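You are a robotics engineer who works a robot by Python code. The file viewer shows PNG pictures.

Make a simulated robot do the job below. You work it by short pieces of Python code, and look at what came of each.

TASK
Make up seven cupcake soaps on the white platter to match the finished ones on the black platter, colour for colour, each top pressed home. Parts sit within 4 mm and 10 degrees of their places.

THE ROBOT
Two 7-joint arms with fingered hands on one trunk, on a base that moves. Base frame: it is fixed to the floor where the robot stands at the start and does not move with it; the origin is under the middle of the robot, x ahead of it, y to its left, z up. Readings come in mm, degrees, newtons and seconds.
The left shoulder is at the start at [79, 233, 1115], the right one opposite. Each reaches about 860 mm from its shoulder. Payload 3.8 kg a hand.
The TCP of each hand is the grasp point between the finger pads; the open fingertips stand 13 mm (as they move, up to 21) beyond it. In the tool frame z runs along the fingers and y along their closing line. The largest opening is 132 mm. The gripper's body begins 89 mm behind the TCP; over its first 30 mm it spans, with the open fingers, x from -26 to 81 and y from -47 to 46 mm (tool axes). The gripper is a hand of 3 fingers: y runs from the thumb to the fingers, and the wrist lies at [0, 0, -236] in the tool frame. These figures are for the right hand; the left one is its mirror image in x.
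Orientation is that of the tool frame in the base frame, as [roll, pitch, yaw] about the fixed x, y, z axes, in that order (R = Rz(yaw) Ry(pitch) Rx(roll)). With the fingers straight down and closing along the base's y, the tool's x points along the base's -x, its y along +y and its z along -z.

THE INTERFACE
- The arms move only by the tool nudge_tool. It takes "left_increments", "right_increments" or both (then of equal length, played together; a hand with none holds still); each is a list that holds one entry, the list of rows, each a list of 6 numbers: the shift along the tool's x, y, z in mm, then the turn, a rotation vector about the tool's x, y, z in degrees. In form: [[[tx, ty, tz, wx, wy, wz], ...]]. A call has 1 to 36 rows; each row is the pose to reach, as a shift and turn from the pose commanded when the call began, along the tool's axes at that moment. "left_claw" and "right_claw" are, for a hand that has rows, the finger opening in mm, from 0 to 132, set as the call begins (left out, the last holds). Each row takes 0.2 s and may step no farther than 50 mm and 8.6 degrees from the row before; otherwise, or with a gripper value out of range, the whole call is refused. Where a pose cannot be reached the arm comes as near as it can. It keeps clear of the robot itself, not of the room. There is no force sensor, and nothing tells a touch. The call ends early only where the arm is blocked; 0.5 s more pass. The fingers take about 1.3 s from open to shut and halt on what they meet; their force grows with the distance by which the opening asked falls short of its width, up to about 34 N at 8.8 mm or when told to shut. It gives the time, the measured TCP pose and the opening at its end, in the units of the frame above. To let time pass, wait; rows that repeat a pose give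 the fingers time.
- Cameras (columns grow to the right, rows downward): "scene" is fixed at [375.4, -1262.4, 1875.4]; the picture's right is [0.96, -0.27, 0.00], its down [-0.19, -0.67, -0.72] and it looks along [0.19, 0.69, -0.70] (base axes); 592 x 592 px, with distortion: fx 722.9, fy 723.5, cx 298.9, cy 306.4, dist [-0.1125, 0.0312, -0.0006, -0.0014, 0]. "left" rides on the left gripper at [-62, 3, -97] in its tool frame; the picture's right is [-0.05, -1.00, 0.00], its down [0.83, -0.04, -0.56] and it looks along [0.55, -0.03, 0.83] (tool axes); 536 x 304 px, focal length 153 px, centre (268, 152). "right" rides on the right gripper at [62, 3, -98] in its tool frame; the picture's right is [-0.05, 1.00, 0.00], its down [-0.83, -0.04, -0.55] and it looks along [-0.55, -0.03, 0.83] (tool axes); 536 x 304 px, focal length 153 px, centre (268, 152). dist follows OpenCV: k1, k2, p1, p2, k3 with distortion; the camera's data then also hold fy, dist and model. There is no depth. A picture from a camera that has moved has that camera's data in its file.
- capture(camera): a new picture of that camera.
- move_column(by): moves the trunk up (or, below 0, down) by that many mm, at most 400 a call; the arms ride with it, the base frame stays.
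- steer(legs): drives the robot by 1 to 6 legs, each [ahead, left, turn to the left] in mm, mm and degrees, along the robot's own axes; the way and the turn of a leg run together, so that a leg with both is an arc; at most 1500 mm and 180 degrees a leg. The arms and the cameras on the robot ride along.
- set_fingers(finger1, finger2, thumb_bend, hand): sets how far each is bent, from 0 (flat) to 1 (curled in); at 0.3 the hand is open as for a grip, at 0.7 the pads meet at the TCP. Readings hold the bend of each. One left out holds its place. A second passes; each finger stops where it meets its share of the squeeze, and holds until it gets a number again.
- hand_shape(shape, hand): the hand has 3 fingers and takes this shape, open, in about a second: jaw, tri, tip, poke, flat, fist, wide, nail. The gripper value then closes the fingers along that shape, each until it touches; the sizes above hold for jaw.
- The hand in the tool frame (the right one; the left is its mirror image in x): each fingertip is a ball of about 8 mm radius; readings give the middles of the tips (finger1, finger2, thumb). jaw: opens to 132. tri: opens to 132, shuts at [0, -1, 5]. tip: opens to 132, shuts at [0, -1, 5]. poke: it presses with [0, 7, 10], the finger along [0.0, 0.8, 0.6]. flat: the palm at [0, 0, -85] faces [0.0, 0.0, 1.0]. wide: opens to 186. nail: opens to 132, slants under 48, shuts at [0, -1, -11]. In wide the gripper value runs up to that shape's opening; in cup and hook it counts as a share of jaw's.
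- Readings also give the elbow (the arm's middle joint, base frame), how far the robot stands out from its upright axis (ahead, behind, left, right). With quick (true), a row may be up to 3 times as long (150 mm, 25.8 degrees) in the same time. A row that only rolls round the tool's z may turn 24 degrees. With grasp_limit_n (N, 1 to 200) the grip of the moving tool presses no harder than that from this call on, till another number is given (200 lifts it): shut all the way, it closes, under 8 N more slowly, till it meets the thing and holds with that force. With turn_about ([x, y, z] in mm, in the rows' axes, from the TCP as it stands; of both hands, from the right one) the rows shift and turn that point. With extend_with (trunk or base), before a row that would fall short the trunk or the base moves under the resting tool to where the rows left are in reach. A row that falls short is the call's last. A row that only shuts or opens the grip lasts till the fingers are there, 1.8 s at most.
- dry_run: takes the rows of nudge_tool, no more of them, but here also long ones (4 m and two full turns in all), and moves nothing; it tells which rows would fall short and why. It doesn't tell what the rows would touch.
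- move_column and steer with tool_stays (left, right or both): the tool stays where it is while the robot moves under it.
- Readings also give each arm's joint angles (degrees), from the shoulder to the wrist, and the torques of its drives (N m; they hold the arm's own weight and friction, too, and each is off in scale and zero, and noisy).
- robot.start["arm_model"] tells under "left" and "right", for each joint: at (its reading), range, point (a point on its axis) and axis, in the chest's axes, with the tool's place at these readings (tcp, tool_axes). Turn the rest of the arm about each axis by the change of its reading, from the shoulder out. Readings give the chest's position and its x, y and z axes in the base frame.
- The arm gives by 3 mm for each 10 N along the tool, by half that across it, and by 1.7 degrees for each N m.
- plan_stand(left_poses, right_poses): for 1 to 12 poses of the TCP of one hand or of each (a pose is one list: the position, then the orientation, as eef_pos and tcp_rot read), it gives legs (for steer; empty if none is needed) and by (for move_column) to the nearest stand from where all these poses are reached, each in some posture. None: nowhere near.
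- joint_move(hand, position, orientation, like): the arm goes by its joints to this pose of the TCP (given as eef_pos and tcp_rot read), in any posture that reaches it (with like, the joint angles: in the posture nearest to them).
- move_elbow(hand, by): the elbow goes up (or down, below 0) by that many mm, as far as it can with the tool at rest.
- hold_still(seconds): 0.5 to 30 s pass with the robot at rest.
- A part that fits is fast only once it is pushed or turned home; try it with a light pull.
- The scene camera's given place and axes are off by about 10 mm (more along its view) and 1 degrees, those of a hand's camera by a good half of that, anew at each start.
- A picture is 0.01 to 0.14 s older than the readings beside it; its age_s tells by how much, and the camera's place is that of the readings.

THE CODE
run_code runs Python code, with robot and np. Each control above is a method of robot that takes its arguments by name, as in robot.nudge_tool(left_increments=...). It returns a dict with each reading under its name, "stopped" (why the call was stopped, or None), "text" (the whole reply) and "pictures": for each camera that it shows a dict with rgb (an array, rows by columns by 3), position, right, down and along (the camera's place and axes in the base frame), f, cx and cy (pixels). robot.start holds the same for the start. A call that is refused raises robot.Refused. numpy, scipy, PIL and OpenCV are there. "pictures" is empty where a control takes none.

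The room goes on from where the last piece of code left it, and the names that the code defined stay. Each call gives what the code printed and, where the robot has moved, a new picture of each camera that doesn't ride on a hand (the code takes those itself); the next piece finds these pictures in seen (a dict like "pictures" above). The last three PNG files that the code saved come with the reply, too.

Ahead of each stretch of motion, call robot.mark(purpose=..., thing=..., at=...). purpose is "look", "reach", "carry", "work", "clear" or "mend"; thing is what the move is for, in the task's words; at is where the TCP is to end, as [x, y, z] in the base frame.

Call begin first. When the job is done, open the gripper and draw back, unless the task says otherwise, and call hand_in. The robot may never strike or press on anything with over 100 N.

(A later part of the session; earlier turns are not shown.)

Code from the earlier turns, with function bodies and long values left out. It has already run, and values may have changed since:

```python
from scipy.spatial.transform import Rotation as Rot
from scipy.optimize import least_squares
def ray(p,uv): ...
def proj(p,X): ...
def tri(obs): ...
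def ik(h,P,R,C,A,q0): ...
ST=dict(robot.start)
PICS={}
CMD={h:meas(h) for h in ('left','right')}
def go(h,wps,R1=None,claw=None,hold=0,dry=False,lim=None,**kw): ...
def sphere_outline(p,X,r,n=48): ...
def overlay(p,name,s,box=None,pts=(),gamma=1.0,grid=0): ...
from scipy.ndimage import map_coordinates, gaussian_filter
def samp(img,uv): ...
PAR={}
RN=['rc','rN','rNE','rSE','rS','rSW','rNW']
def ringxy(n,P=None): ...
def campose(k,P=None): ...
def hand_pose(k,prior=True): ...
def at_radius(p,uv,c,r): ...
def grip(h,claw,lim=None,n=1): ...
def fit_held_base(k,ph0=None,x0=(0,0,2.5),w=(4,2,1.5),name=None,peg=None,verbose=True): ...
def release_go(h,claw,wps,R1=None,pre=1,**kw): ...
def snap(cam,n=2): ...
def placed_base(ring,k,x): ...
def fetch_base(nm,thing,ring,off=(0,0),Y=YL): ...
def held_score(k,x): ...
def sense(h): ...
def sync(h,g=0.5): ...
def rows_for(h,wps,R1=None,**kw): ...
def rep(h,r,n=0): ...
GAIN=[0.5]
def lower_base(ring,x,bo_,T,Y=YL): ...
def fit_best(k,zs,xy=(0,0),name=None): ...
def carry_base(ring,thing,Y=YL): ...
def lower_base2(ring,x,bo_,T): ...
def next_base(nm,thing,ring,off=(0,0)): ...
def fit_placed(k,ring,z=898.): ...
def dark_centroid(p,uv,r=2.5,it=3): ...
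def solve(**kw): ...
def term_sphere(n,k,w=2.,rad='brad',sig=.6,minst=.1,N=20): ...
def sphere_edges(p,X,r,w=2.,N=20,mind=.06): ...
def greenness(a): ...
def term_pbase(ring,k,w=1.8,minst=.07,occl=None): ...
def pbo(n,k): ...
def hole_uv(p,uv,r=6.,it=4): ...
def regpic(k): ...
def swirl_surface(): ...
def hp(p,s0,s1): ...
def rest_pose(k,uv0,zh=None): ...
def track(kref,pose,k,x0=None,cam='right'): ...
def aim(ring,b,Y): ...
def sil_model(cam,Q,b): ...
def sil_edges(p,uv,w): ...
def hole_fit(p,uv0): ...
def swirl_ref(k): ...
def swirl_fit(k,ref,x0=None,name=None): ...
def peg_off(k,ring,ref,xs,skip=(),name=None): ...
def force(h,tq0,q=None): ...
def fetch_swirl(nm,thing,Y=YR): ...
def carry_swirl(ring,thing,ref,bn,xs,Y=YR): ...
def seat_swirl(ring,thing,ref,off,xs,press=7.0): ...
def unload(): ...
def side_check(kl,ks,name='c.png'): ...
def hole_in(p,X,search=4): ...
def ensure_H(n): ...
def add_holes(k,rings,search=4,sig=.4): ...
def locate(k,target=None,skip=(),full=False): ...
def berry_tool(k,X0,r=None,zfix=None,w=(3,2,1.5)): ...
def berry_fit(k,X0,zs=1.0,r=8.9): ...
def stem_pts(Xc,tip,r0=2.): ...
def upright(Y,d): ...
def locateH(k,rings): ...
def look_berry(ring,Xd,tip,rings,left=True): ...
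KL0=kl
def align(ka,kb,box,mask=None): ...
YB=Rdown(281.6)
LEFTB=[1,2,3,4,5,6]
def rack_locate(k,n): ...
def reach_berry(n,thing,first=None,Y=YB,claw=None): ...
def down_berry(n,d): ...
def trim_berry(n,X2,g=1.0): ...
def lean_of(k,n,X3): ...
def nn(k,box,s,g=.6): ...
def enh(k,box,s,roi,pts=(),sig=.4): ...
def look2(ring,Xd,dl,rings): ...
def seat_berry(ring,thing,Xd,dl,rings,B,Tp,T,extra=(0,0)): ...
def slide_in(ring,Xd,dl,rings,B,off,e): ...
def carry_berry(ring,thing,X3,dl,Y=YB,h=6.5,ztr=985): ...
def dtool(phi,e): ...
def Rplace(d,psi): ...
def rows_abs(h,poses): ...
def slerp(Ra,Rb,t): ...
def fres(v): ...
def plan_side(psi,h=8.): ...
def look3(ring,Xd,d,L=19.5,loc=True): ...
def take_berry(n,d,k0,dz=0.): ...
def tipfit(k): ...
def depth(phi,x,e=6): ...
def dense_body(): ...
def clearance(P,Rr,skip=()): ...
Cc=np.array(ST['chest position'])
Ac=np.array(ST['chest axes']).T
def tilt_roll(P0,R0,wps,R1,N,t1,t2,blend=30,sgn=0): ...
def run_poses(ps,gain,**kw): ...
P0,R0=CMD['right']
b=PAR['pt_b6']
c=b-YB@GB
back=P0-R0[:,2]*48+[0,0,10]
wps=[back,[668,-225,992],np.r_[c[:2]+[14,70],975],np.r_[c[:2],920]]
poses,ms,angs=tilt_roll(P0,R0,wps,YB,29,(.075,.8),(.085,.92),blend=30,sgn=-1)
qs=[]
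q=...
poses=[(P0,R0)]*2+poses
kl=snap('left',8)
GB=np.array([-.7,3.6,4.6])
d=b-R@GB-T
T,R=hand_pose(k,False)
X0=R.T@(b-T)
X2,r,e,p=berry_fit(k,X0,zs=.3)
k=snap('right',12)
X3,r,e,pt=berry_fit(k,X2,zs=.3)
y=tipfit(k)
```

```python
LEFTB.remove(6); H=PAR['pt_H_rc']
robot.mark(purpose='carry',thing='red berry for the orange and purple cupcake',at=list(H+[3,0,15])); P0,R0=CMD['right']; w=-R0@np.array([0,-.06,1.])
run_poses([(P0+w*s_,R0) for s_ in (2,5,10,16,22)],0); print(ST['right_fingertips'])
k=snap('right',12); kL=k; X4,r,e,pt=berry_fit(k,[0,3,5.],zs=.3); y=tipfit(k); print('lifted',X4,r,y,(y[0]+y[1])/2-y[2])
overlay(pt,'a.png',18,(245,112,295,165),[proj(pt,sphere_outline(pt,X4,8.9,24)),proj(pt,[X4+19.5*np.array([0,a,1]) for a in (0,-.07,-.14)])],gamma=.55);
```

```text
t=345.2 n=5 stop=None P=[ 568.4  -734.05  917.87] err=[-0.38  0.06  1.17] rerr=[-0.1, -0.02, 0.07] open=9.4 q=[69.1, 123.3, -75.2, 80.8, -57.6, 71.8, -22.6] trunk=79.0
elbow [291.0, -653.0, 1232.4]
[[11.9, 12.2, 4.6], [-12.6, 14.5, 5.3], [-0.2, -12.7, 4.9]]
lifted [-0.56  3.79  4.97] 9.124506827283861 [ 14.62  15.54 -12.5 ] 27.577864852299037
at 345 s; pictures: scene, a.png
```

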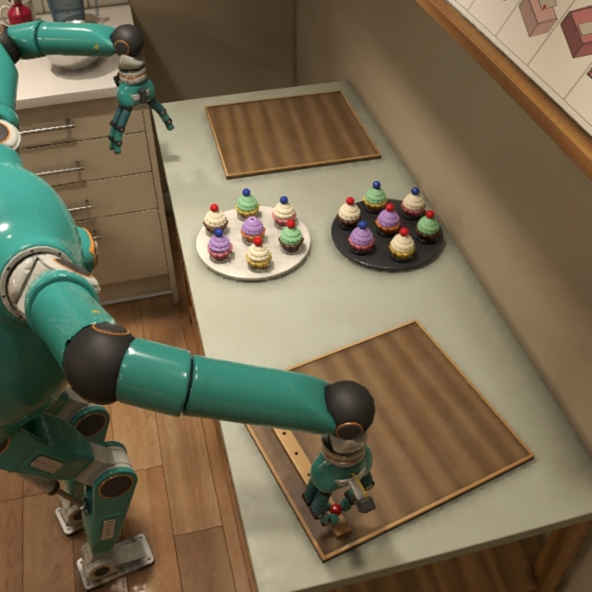

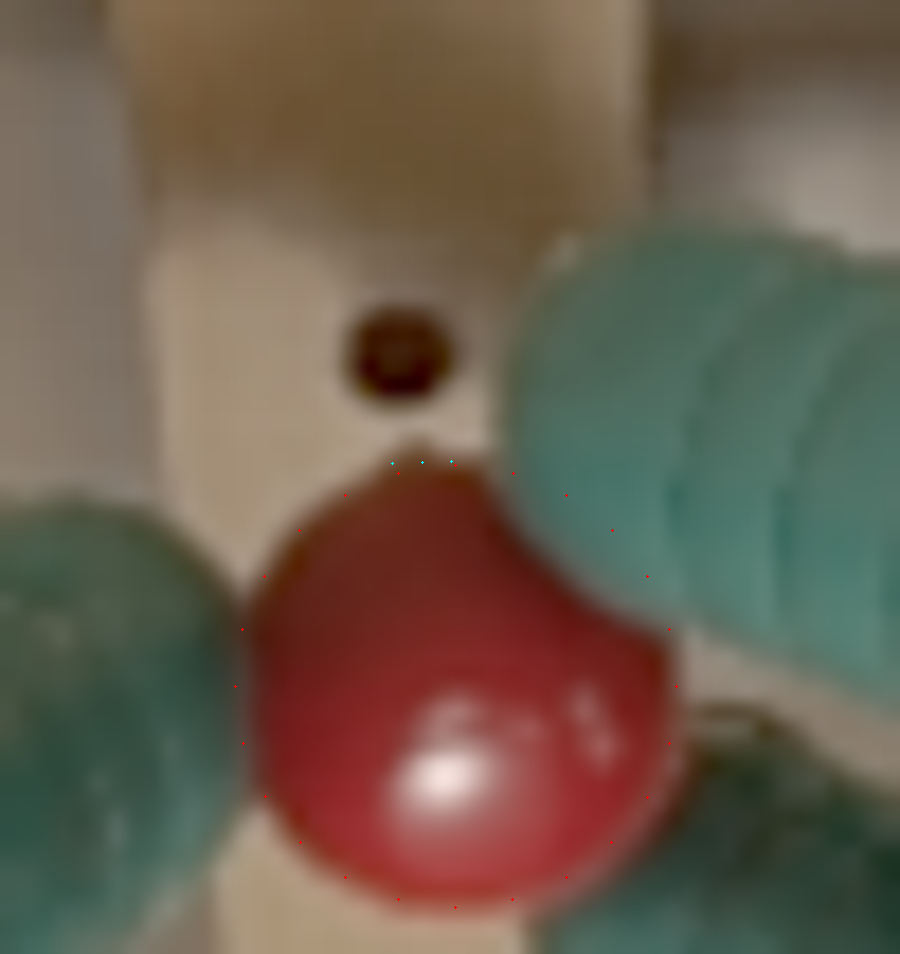

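```python
dl=np.array([0,-.08,1]); dl/=np.linalg.norm(dl); Y2=upright(YB,dl); c=H+[0,0,6.5]-Y2@(X4+20*dl); P0=CMD['right'][0]
GAIN[0]=0
go('right',[P0+[1,25,22],[584,-470,958]],slerp(YB,Y2,.5),blend=20,step=30)
k=snap('right',8); X5,r,e,pt=berry_fit(k,X4,zs=.3); y=tipfit(k); print('mid',X5,r,y,(y[0]+y[1])/2-y[2],ST['right_opening'])
overlay(pt,'c.png',12,(245,112,295,165),[proj(pt,sphere_outline(pt,X4,8.9,24))],gamma=.55)
assert ST['right_opening']>6 and abs(X5[0]-X4[0])<.7 and (y[0]+y[1])/2-y[2]>26.7
GAIN[0]=.4
go('right',[[592,-190,988],[c[0],c[1]-24,988],c],Y2,blend=24,step=30)
assert ST['right_opening']>6
kd,kl,Xd,B,Tp,T=look2('rc',X5,dl,[])
```

```text
t=347.8 n=11 stop=None P=[ 581.7  -469.91  957.93] err=[-2.3   0.09 -0.07] rerr=[-0.02, -0.22, 0.2] open=9.5 q=[75.8, 109.9, -48.2, 111.8, -71.4, 88.9, 30.0] trunk=79.0
mid [-0.57  3.93  4.95] 9.168549737246616 [ 14.9   15.56 -12.45] 27.68440686706394 9.5
t=351.6 n=17 stop=None P=[597.37 -32.91 960.84] err=[-0.59  1.5   0.19] rerr=[-0.11, -0.1, 0.18] open=9.4 q=[117.0, 37.6, -70.9, 77.2, -79.4, 98.3, 69.6] trunk=79.0
locate R231 [0.35, -0.38, -0.28] {}
R231 berry tool [-0.78  3.84  4.95] berry-H [-0.99  1.09 26.72] tip-H [-0.96  1.03  6.72] T-CMD [-0.66  0.3   0.12] tips [[11.9, 12.2, 4.6], [-12.6, 14.5, 5.3], [-0.2, -12.7, 4.9]]
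at 352 s; pictures: scene, c.png, a.png
```

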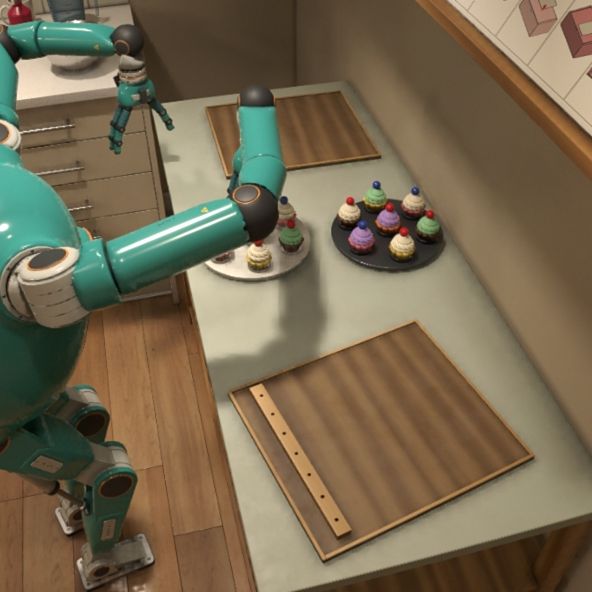

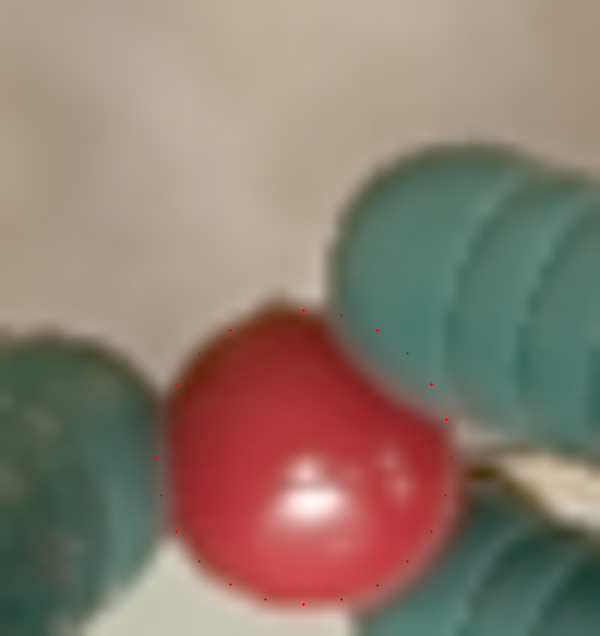

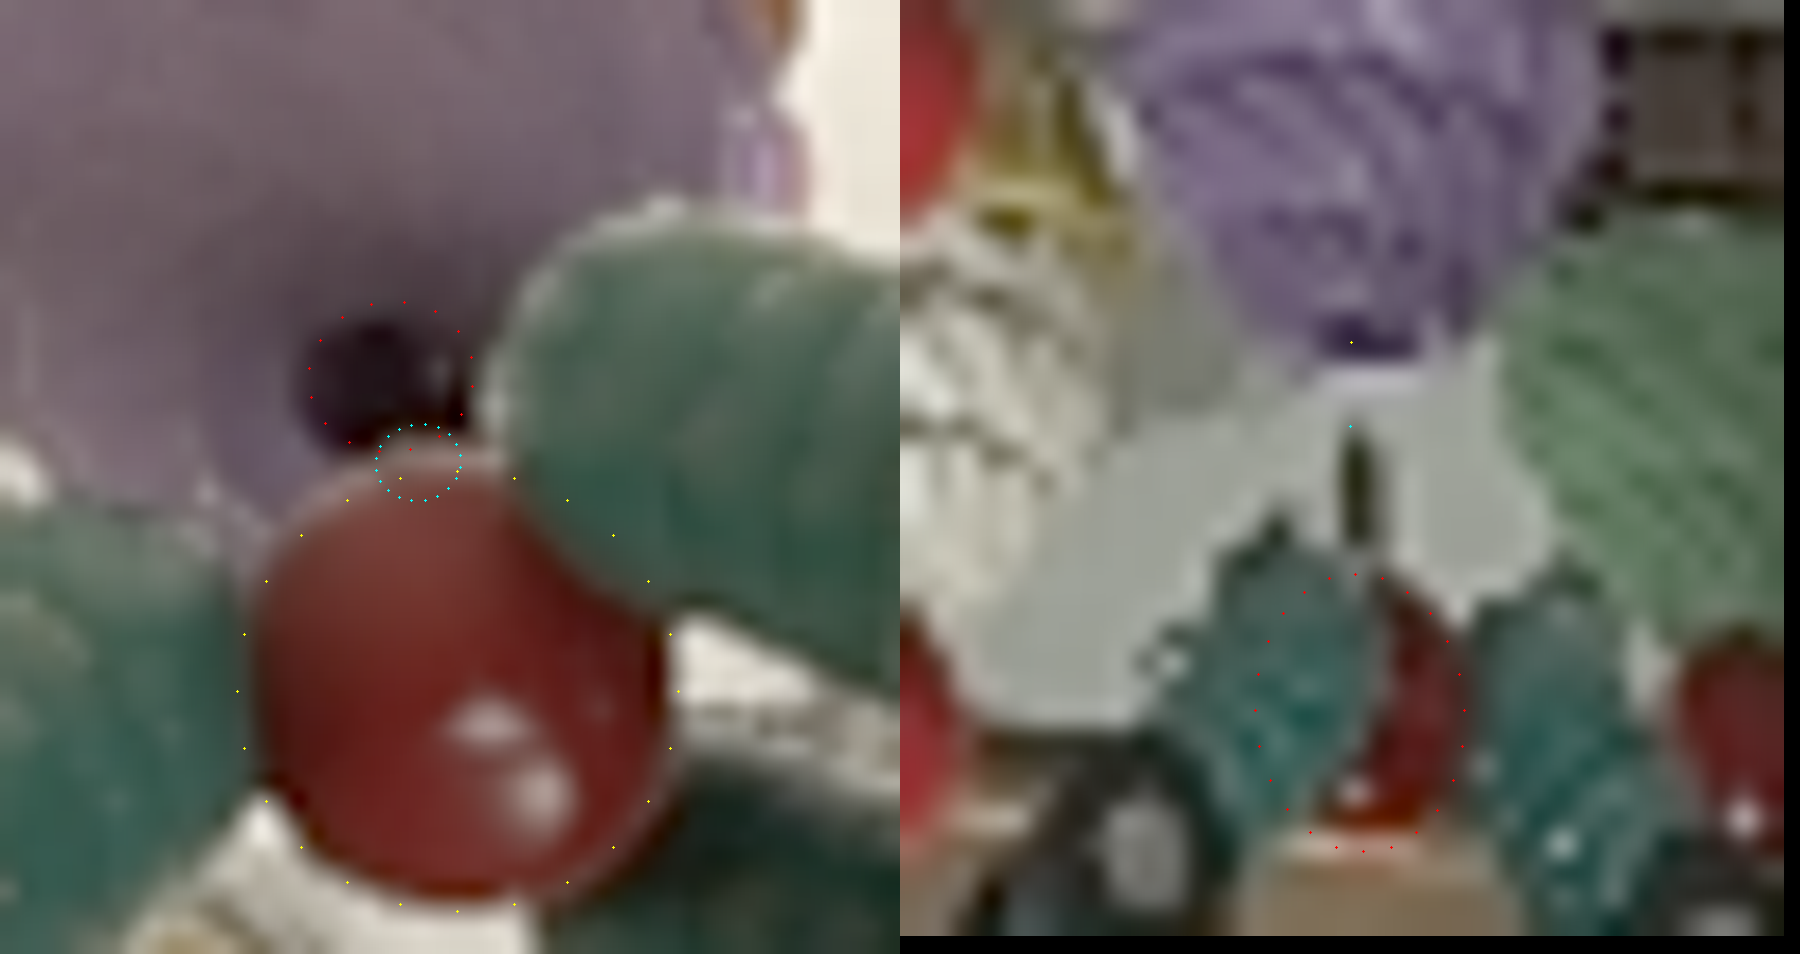

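```python
robot.mark(purpose='work',thing='red berry into the purple top',at=list(T+(H+[.5,.7,9.6]-B))); GAIN[0]=0
e=T-CMD['right'][0]; P0=CMD['right'][0]
go('right',[P0+[.9,-.2,-5.0]],nmin=1)
kd,kl,Xd,B,Tp,T=look2('rc',Xd,dl,[])
off=Tp-H-[.5,.7,0]; print(off)
import shutil; shutil.copy('a.png','b.png')
if np.hypot(off[0],off[1])<1.3: kd,kl,Xd,B,Tp,T=slide_in('rc',Xd,dl,[],B,off,T-CMD['right'][0])
```

```text
t=352.1 n=1 stop=None P=[597.47 -34.24 955.53] err=[-1.15 -0.24 -0.2 ] rerr=[0.02, 0.07, 0.07] open=9.4 q=[116.5, 37.8, -71.1, 77.4, -79.8, 97.8, 69.4] trunk=79.0
locate R233 [-0.48, -0.38, 0.22] {}
R233 berry tool [-0.85  3.84  4.95] berry-H [-0.04  0.24 20.92] tip-H [-0.01  0.21  0.92] T-CMD [-0.6  -0.4  -0.67] tips [[11.9, 12.2, 4.6], [-12.6, 14.5, 5.3], [-0.2, -12.7, 4.9]]
[-0.51 -0.49  0.92]
t=353.2 n=4 stop=None P=[597.79 -34.06 943.8 ] err=[-1.12 -0.37 -0.41] rerr=[0.02, -0.09, -0.04] open=9.4 q=[115.5, 37.6, -71.5, 77.9, -80.5, 96.8, 69.5] trunk=79.0
F [0.62 0.69 0.04]
locate R235 [-0.42, -0.16, -0.34] {}
R235 berry tool [-0.84  3.8   4.96] berry-H [0.33 0.3  9.77] tip-H [  0.39   0.28 -10.23] T-CMD [-0.56 -0.67 -0.29] tips [[11.9, 12.2, 4.6], [-12.6, 14.5, 5.3], [-0.2, -12.7, 4.9]]
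at 353 s; pictures: scene, b.png, a.png
```

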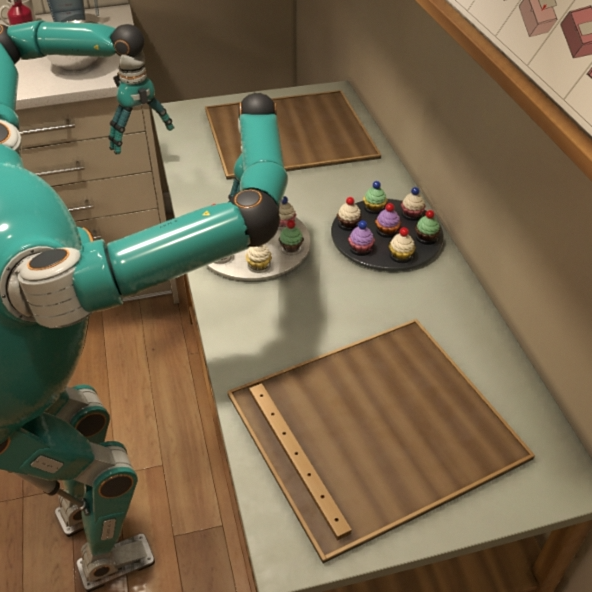

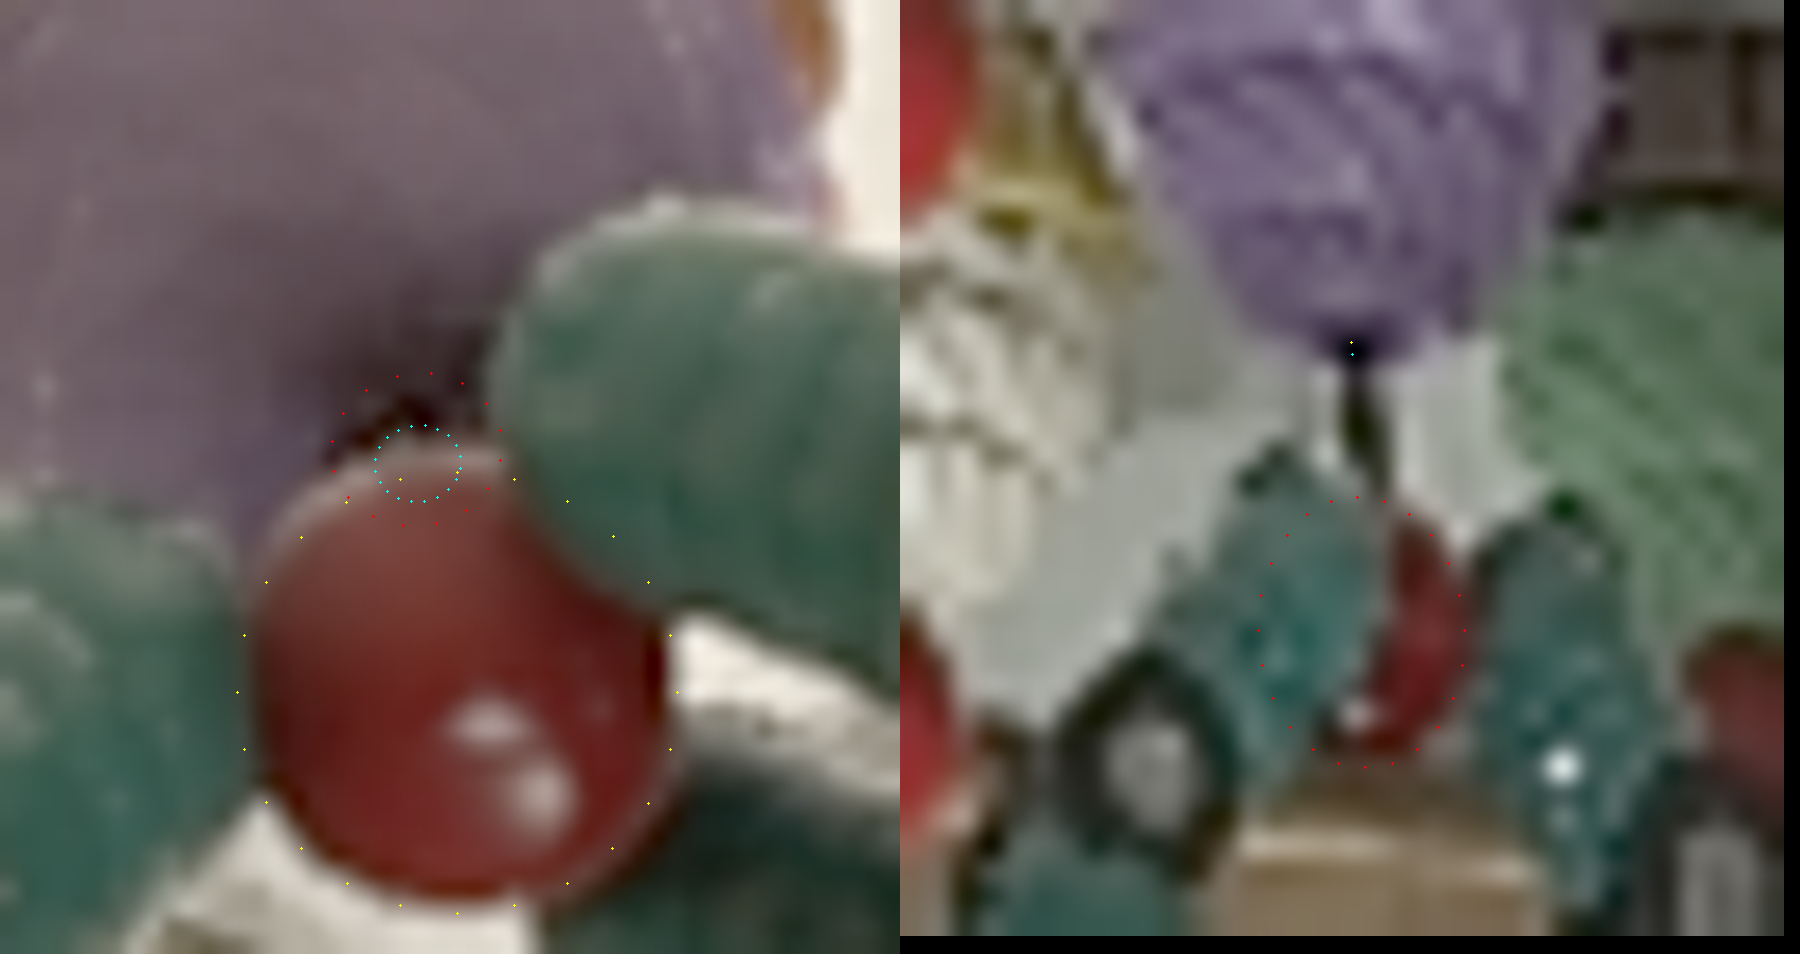

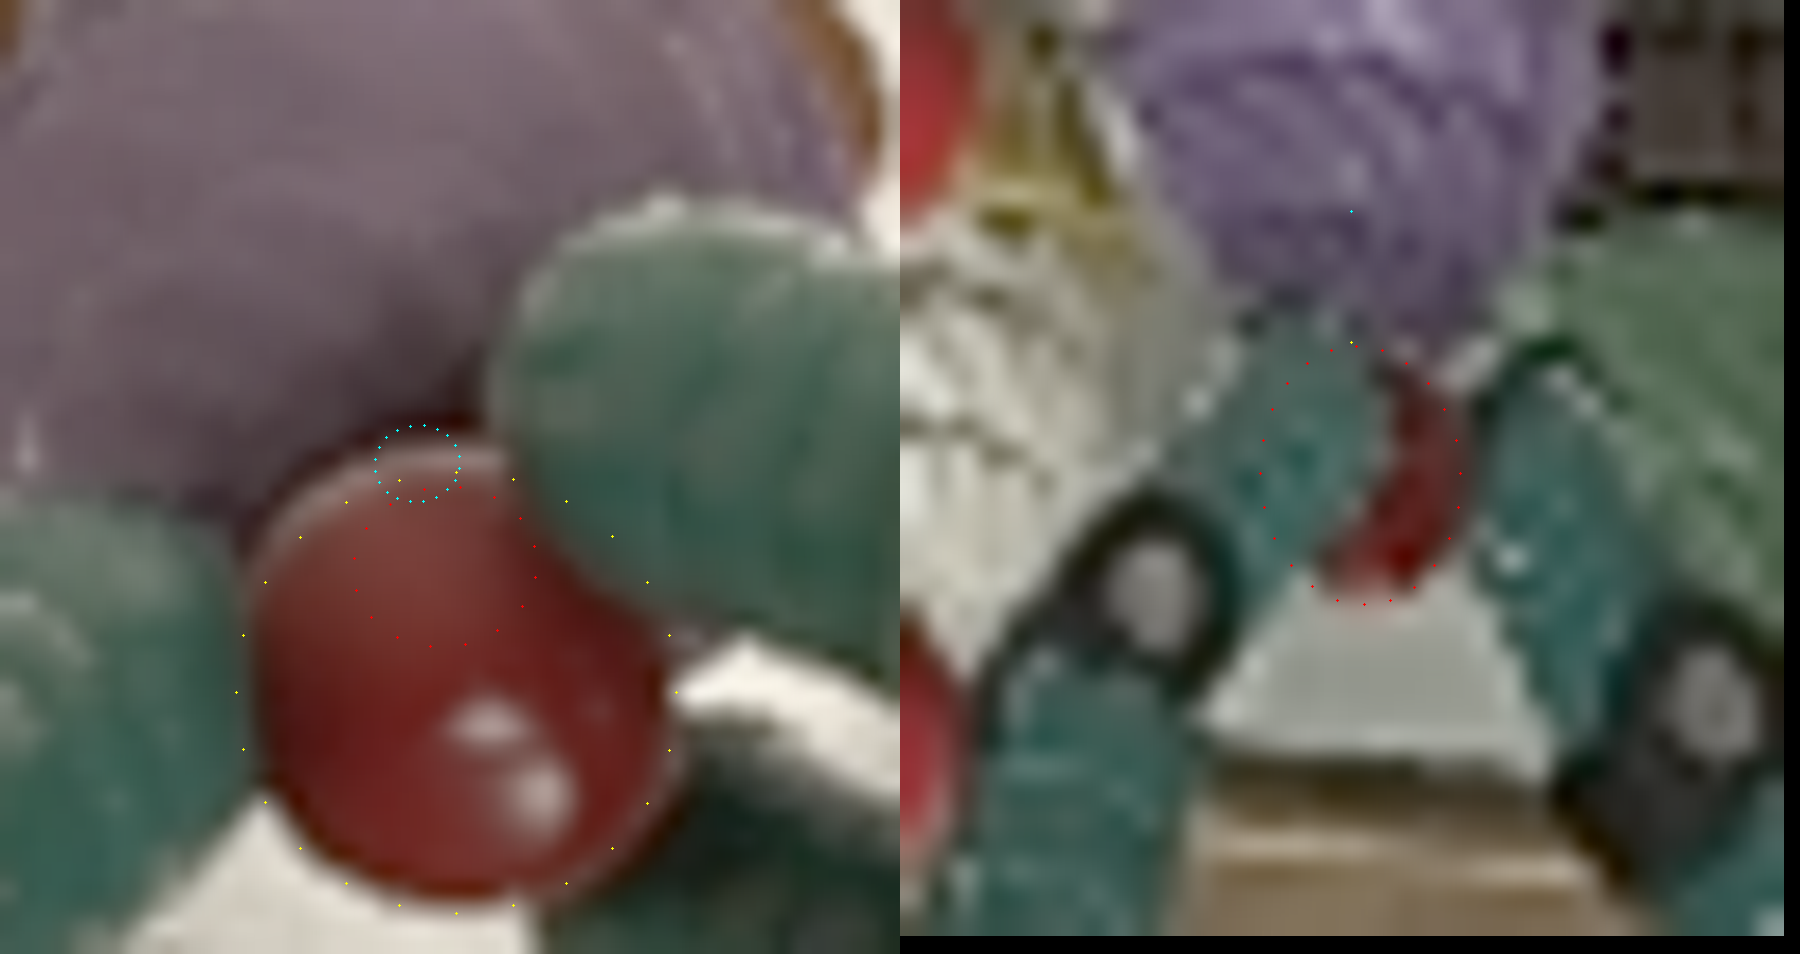

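```python
P0=CMD['right'][0]; end=np.array([560,-270,1000.]); robot.mark(purpose='clear',thing='finished cupcake soaps on the white platter',at=list(end)); GAIN[0]=0
release_go('right',60,[np.r_[P0[:2],1000],end],YB,pre=2,blend=20,turn=(.2,1))
kr=snap('right',12); kl=snap('left',16); ks=snap('scene',24)
overlay(PICS[ks],'a.png',6,(185,165,455,290),gamma=.85)
overlay(PICS[kl],'b.png',8,(200,190,370,304),gamma=.65)
overlay(PICS[kr],'c.png',3,gamma=.7);
```

```text
t=356.8 n=11 stop=None P=[ 558.1  -271.12 1000.09] err=[-1.9  -1.12  0.09] rerr=[-0.02, 0.42, -0.15] open=59.8 q=[108.6, 81.8, -62.0, 117.6, -71.7, 98.3, 67.1] trunk=79.0
at 357 s; pictures: scene, a.png, b.png, c.png
```

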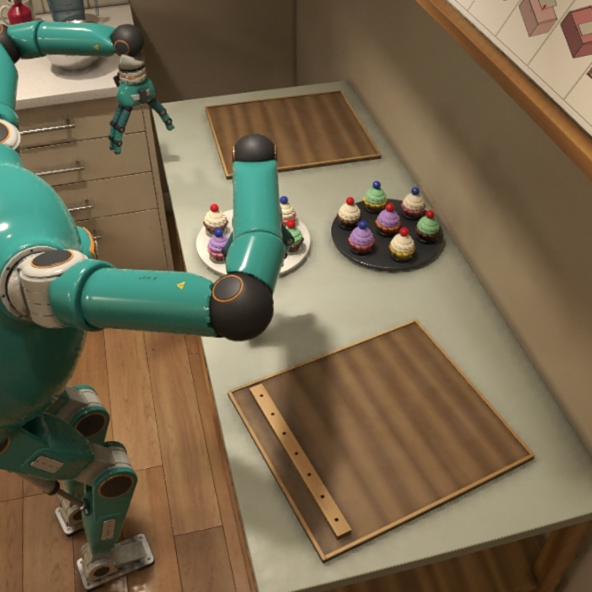

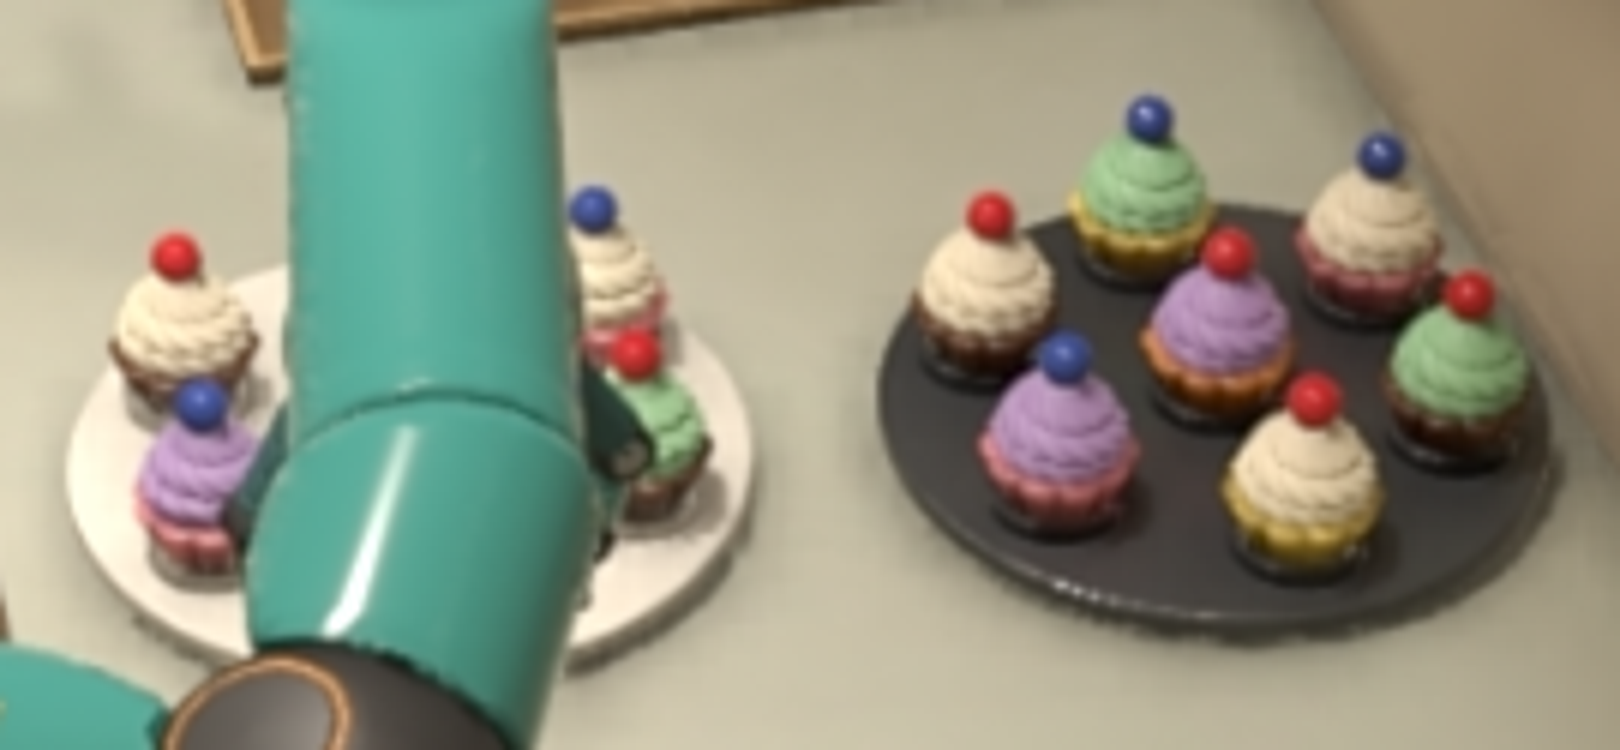

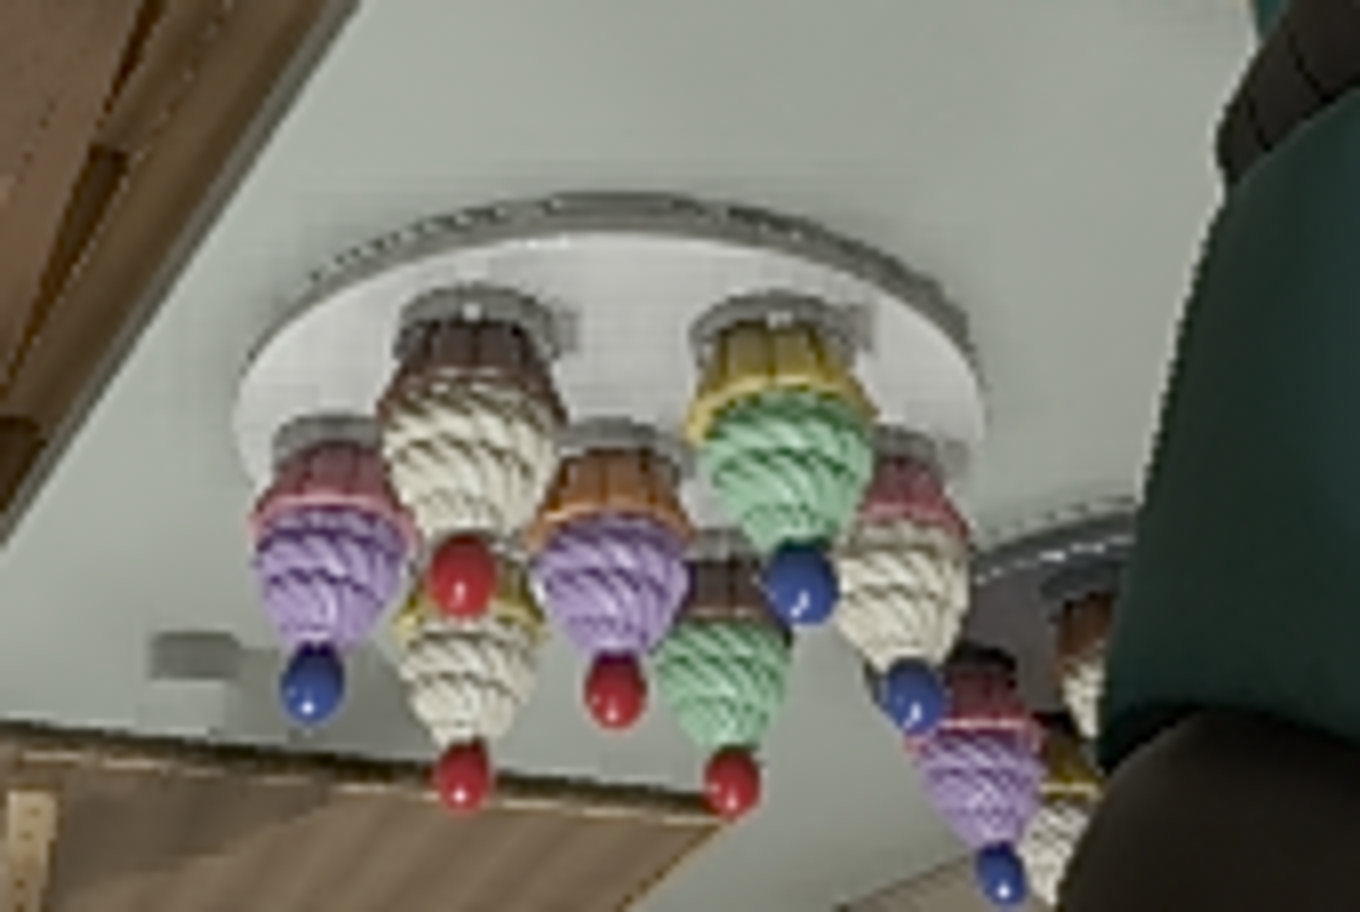

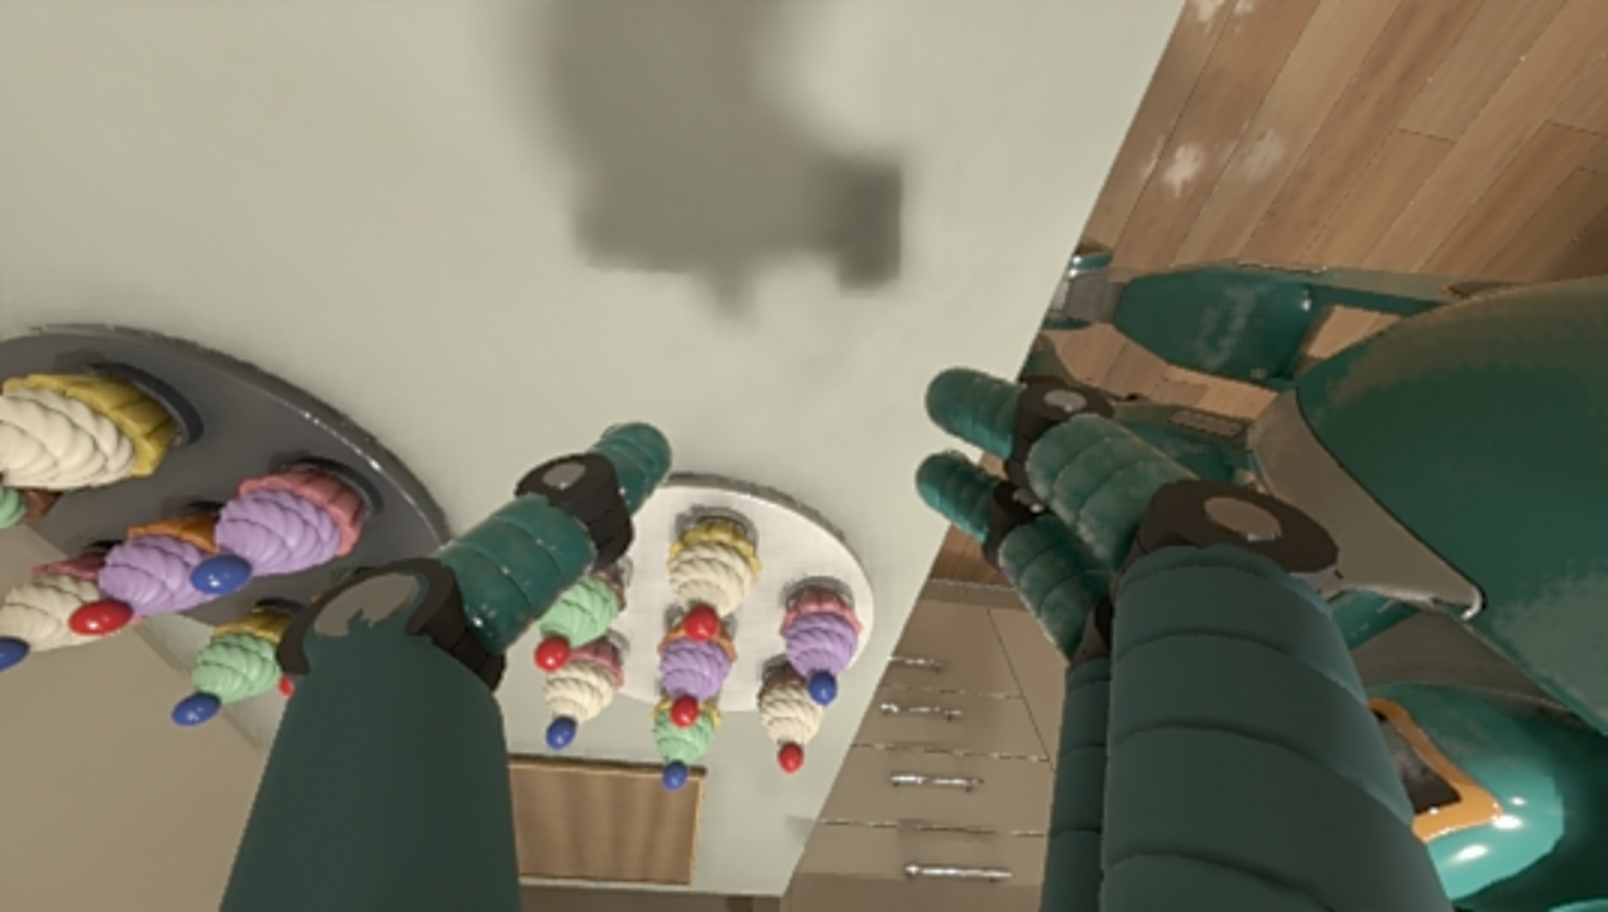

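```python
def blob(k,p,X,blue):
    a=gaussian_filter(PICS[k]['rgb'],(.4,.4,0)); f=(a[...,2]-np.maximum(a[...,0],a[...,1])*1.15) if blue else (a[...,0]-1.7*a[...,1]); f=f[...,None].repeat(3,2)
    sh=np.zeros(2)
    for wi in (2.,1.2):
        uv=proj(p,sphere_outline(p,X,8.9,32))+sh; c=uv.mean(0); nr=(uv-c)/np.linalg.norm(uv-c,axis=1)[:,None]; t=np.arange(-wi-1,wi+1.01,.1); ds=[]
        for q,m in zip(uv,nr):
            s=samp(f,q+np.outer(t,m))[:,0]; gr=s[:-10]-s[10:]; tt=t[5:-5]; i=np.argmax(gr); ww=np.maximum(gr-.6*gr[i],0)+1e-9; ds.append(ww@tt/ww.sum())
        ds=np.array(ds); x=least_squares(lambda x:nr@x[:2]+x[2]-ds,[0,0,0],loss='cauchy',f_scale=.3).x; sh+=x[:2]
    return proj(p,X)[0]+sh
locateH(kr,[]); P_=campose(kr)
PAR['d_'+kl]=PAR['d_'+KL0].copy(); PICS[kl].update({n:PICS[KL0][n] for n in('position','right','down','along')}); locateH(kl,[]); L_=campose(kl); S_=campose(ks)
BLUE={'rN','rNE','rSW'}
for n in RN:
    X=PAR['pt_H_'+n]+[0,0,9.6]; obs=[(P_,blob(kr,P_,X,n in BLUE)),(L_,blob(kl,L_,X,n in BLUE))]
    if n in('rNW','rSW','rNE','rSE'): obs.append((S_,blob(ks,S_,X,n in BLUE)))
    # heights from the low side view, with the berry taken over its hole
    o,v=ray(L_,obs[1][1]); tt=((X-o)[:2]@v[:2])/(v[:2]@v[:2]); zside=(o+v*tt)[2]
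    Y,res=tri(obs); print(n,'berry-ring xy',(Y[:2]-ringxy(n,PAR)).round(1),'z',round(Y[2],1),'side z',round(zside,1),'res',res.round(1))
X=PAR['pt_kSW']; uv=blob(kl,L_,X,True); o,v=ray(L_,uv); tt=((X-o)[:2]@v[:2])/(v[:2]@v[:2]); print('finished kSW side z',(o+v*tt)[2])
for n,bl in(('kNW',0),('kSW',1),('kc',0),('kS',0),('kSE',0),('kNE',1)): print(n,(blob(ks,S_,PAR['pt_'+n],bl)-proj(S_,PAR['pt_'+n])[0]).round(2))
print('black platter',align('S113',ks,(330,180,440,265)),'tray',align('S113',ks,(380,330,520,470)),'platter rim',align('S113',ks,(196,250,212,270)))
```

```text
locate R237 [-0.31, 0.7, 0.14] {}
locate L238 [0.06, 0.65, -0.15] {}
rc berry-ring xy [0.2 0.2] z 938.4 side z 938.3 res [0.1 0.1]
rN berry-ring xy [-0.9 -0.1] z 938.8 side z 938.7 res [0. 0.]
rNE berry-ring xy [-0.2  0.2] z 938.6 side z 938.6 res [0.4 0.1 0.5]
rSE berry-ring xy [-0.3  0.2] z 938.7 side z 938.7 res [0.5 0.1 0.6]
rS berry-ring xy [-0.2 -0.5] z 938.6 side z 938.7 res [0.1 0.1]
rSW berry-ring xy [0.1 0.4] z 939.0 side z 938.9 res [0.6 0.3 0.7]
rNW berry-ring xy [ 0.  -0.1] z 938.2 side z 938.3 res [0.2 0.1 0.3]
finished kSW side z 939.0781534038363
kNW [-0.05  0.2 ]
kSW [0.02 0.05]
kc [-0.27  0.32]
kS [-0.1  0.6]
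kSE [0.03 0.23]
kNE [0.04 0.25]
black platter [-0.   -0.01] tray [ 0.13 -0.4 ] platter rim [0. 0.]
at 357 s; pictures: none, as the robot has not moved
```

Request:
hand_in()

```text
Handed in.
```

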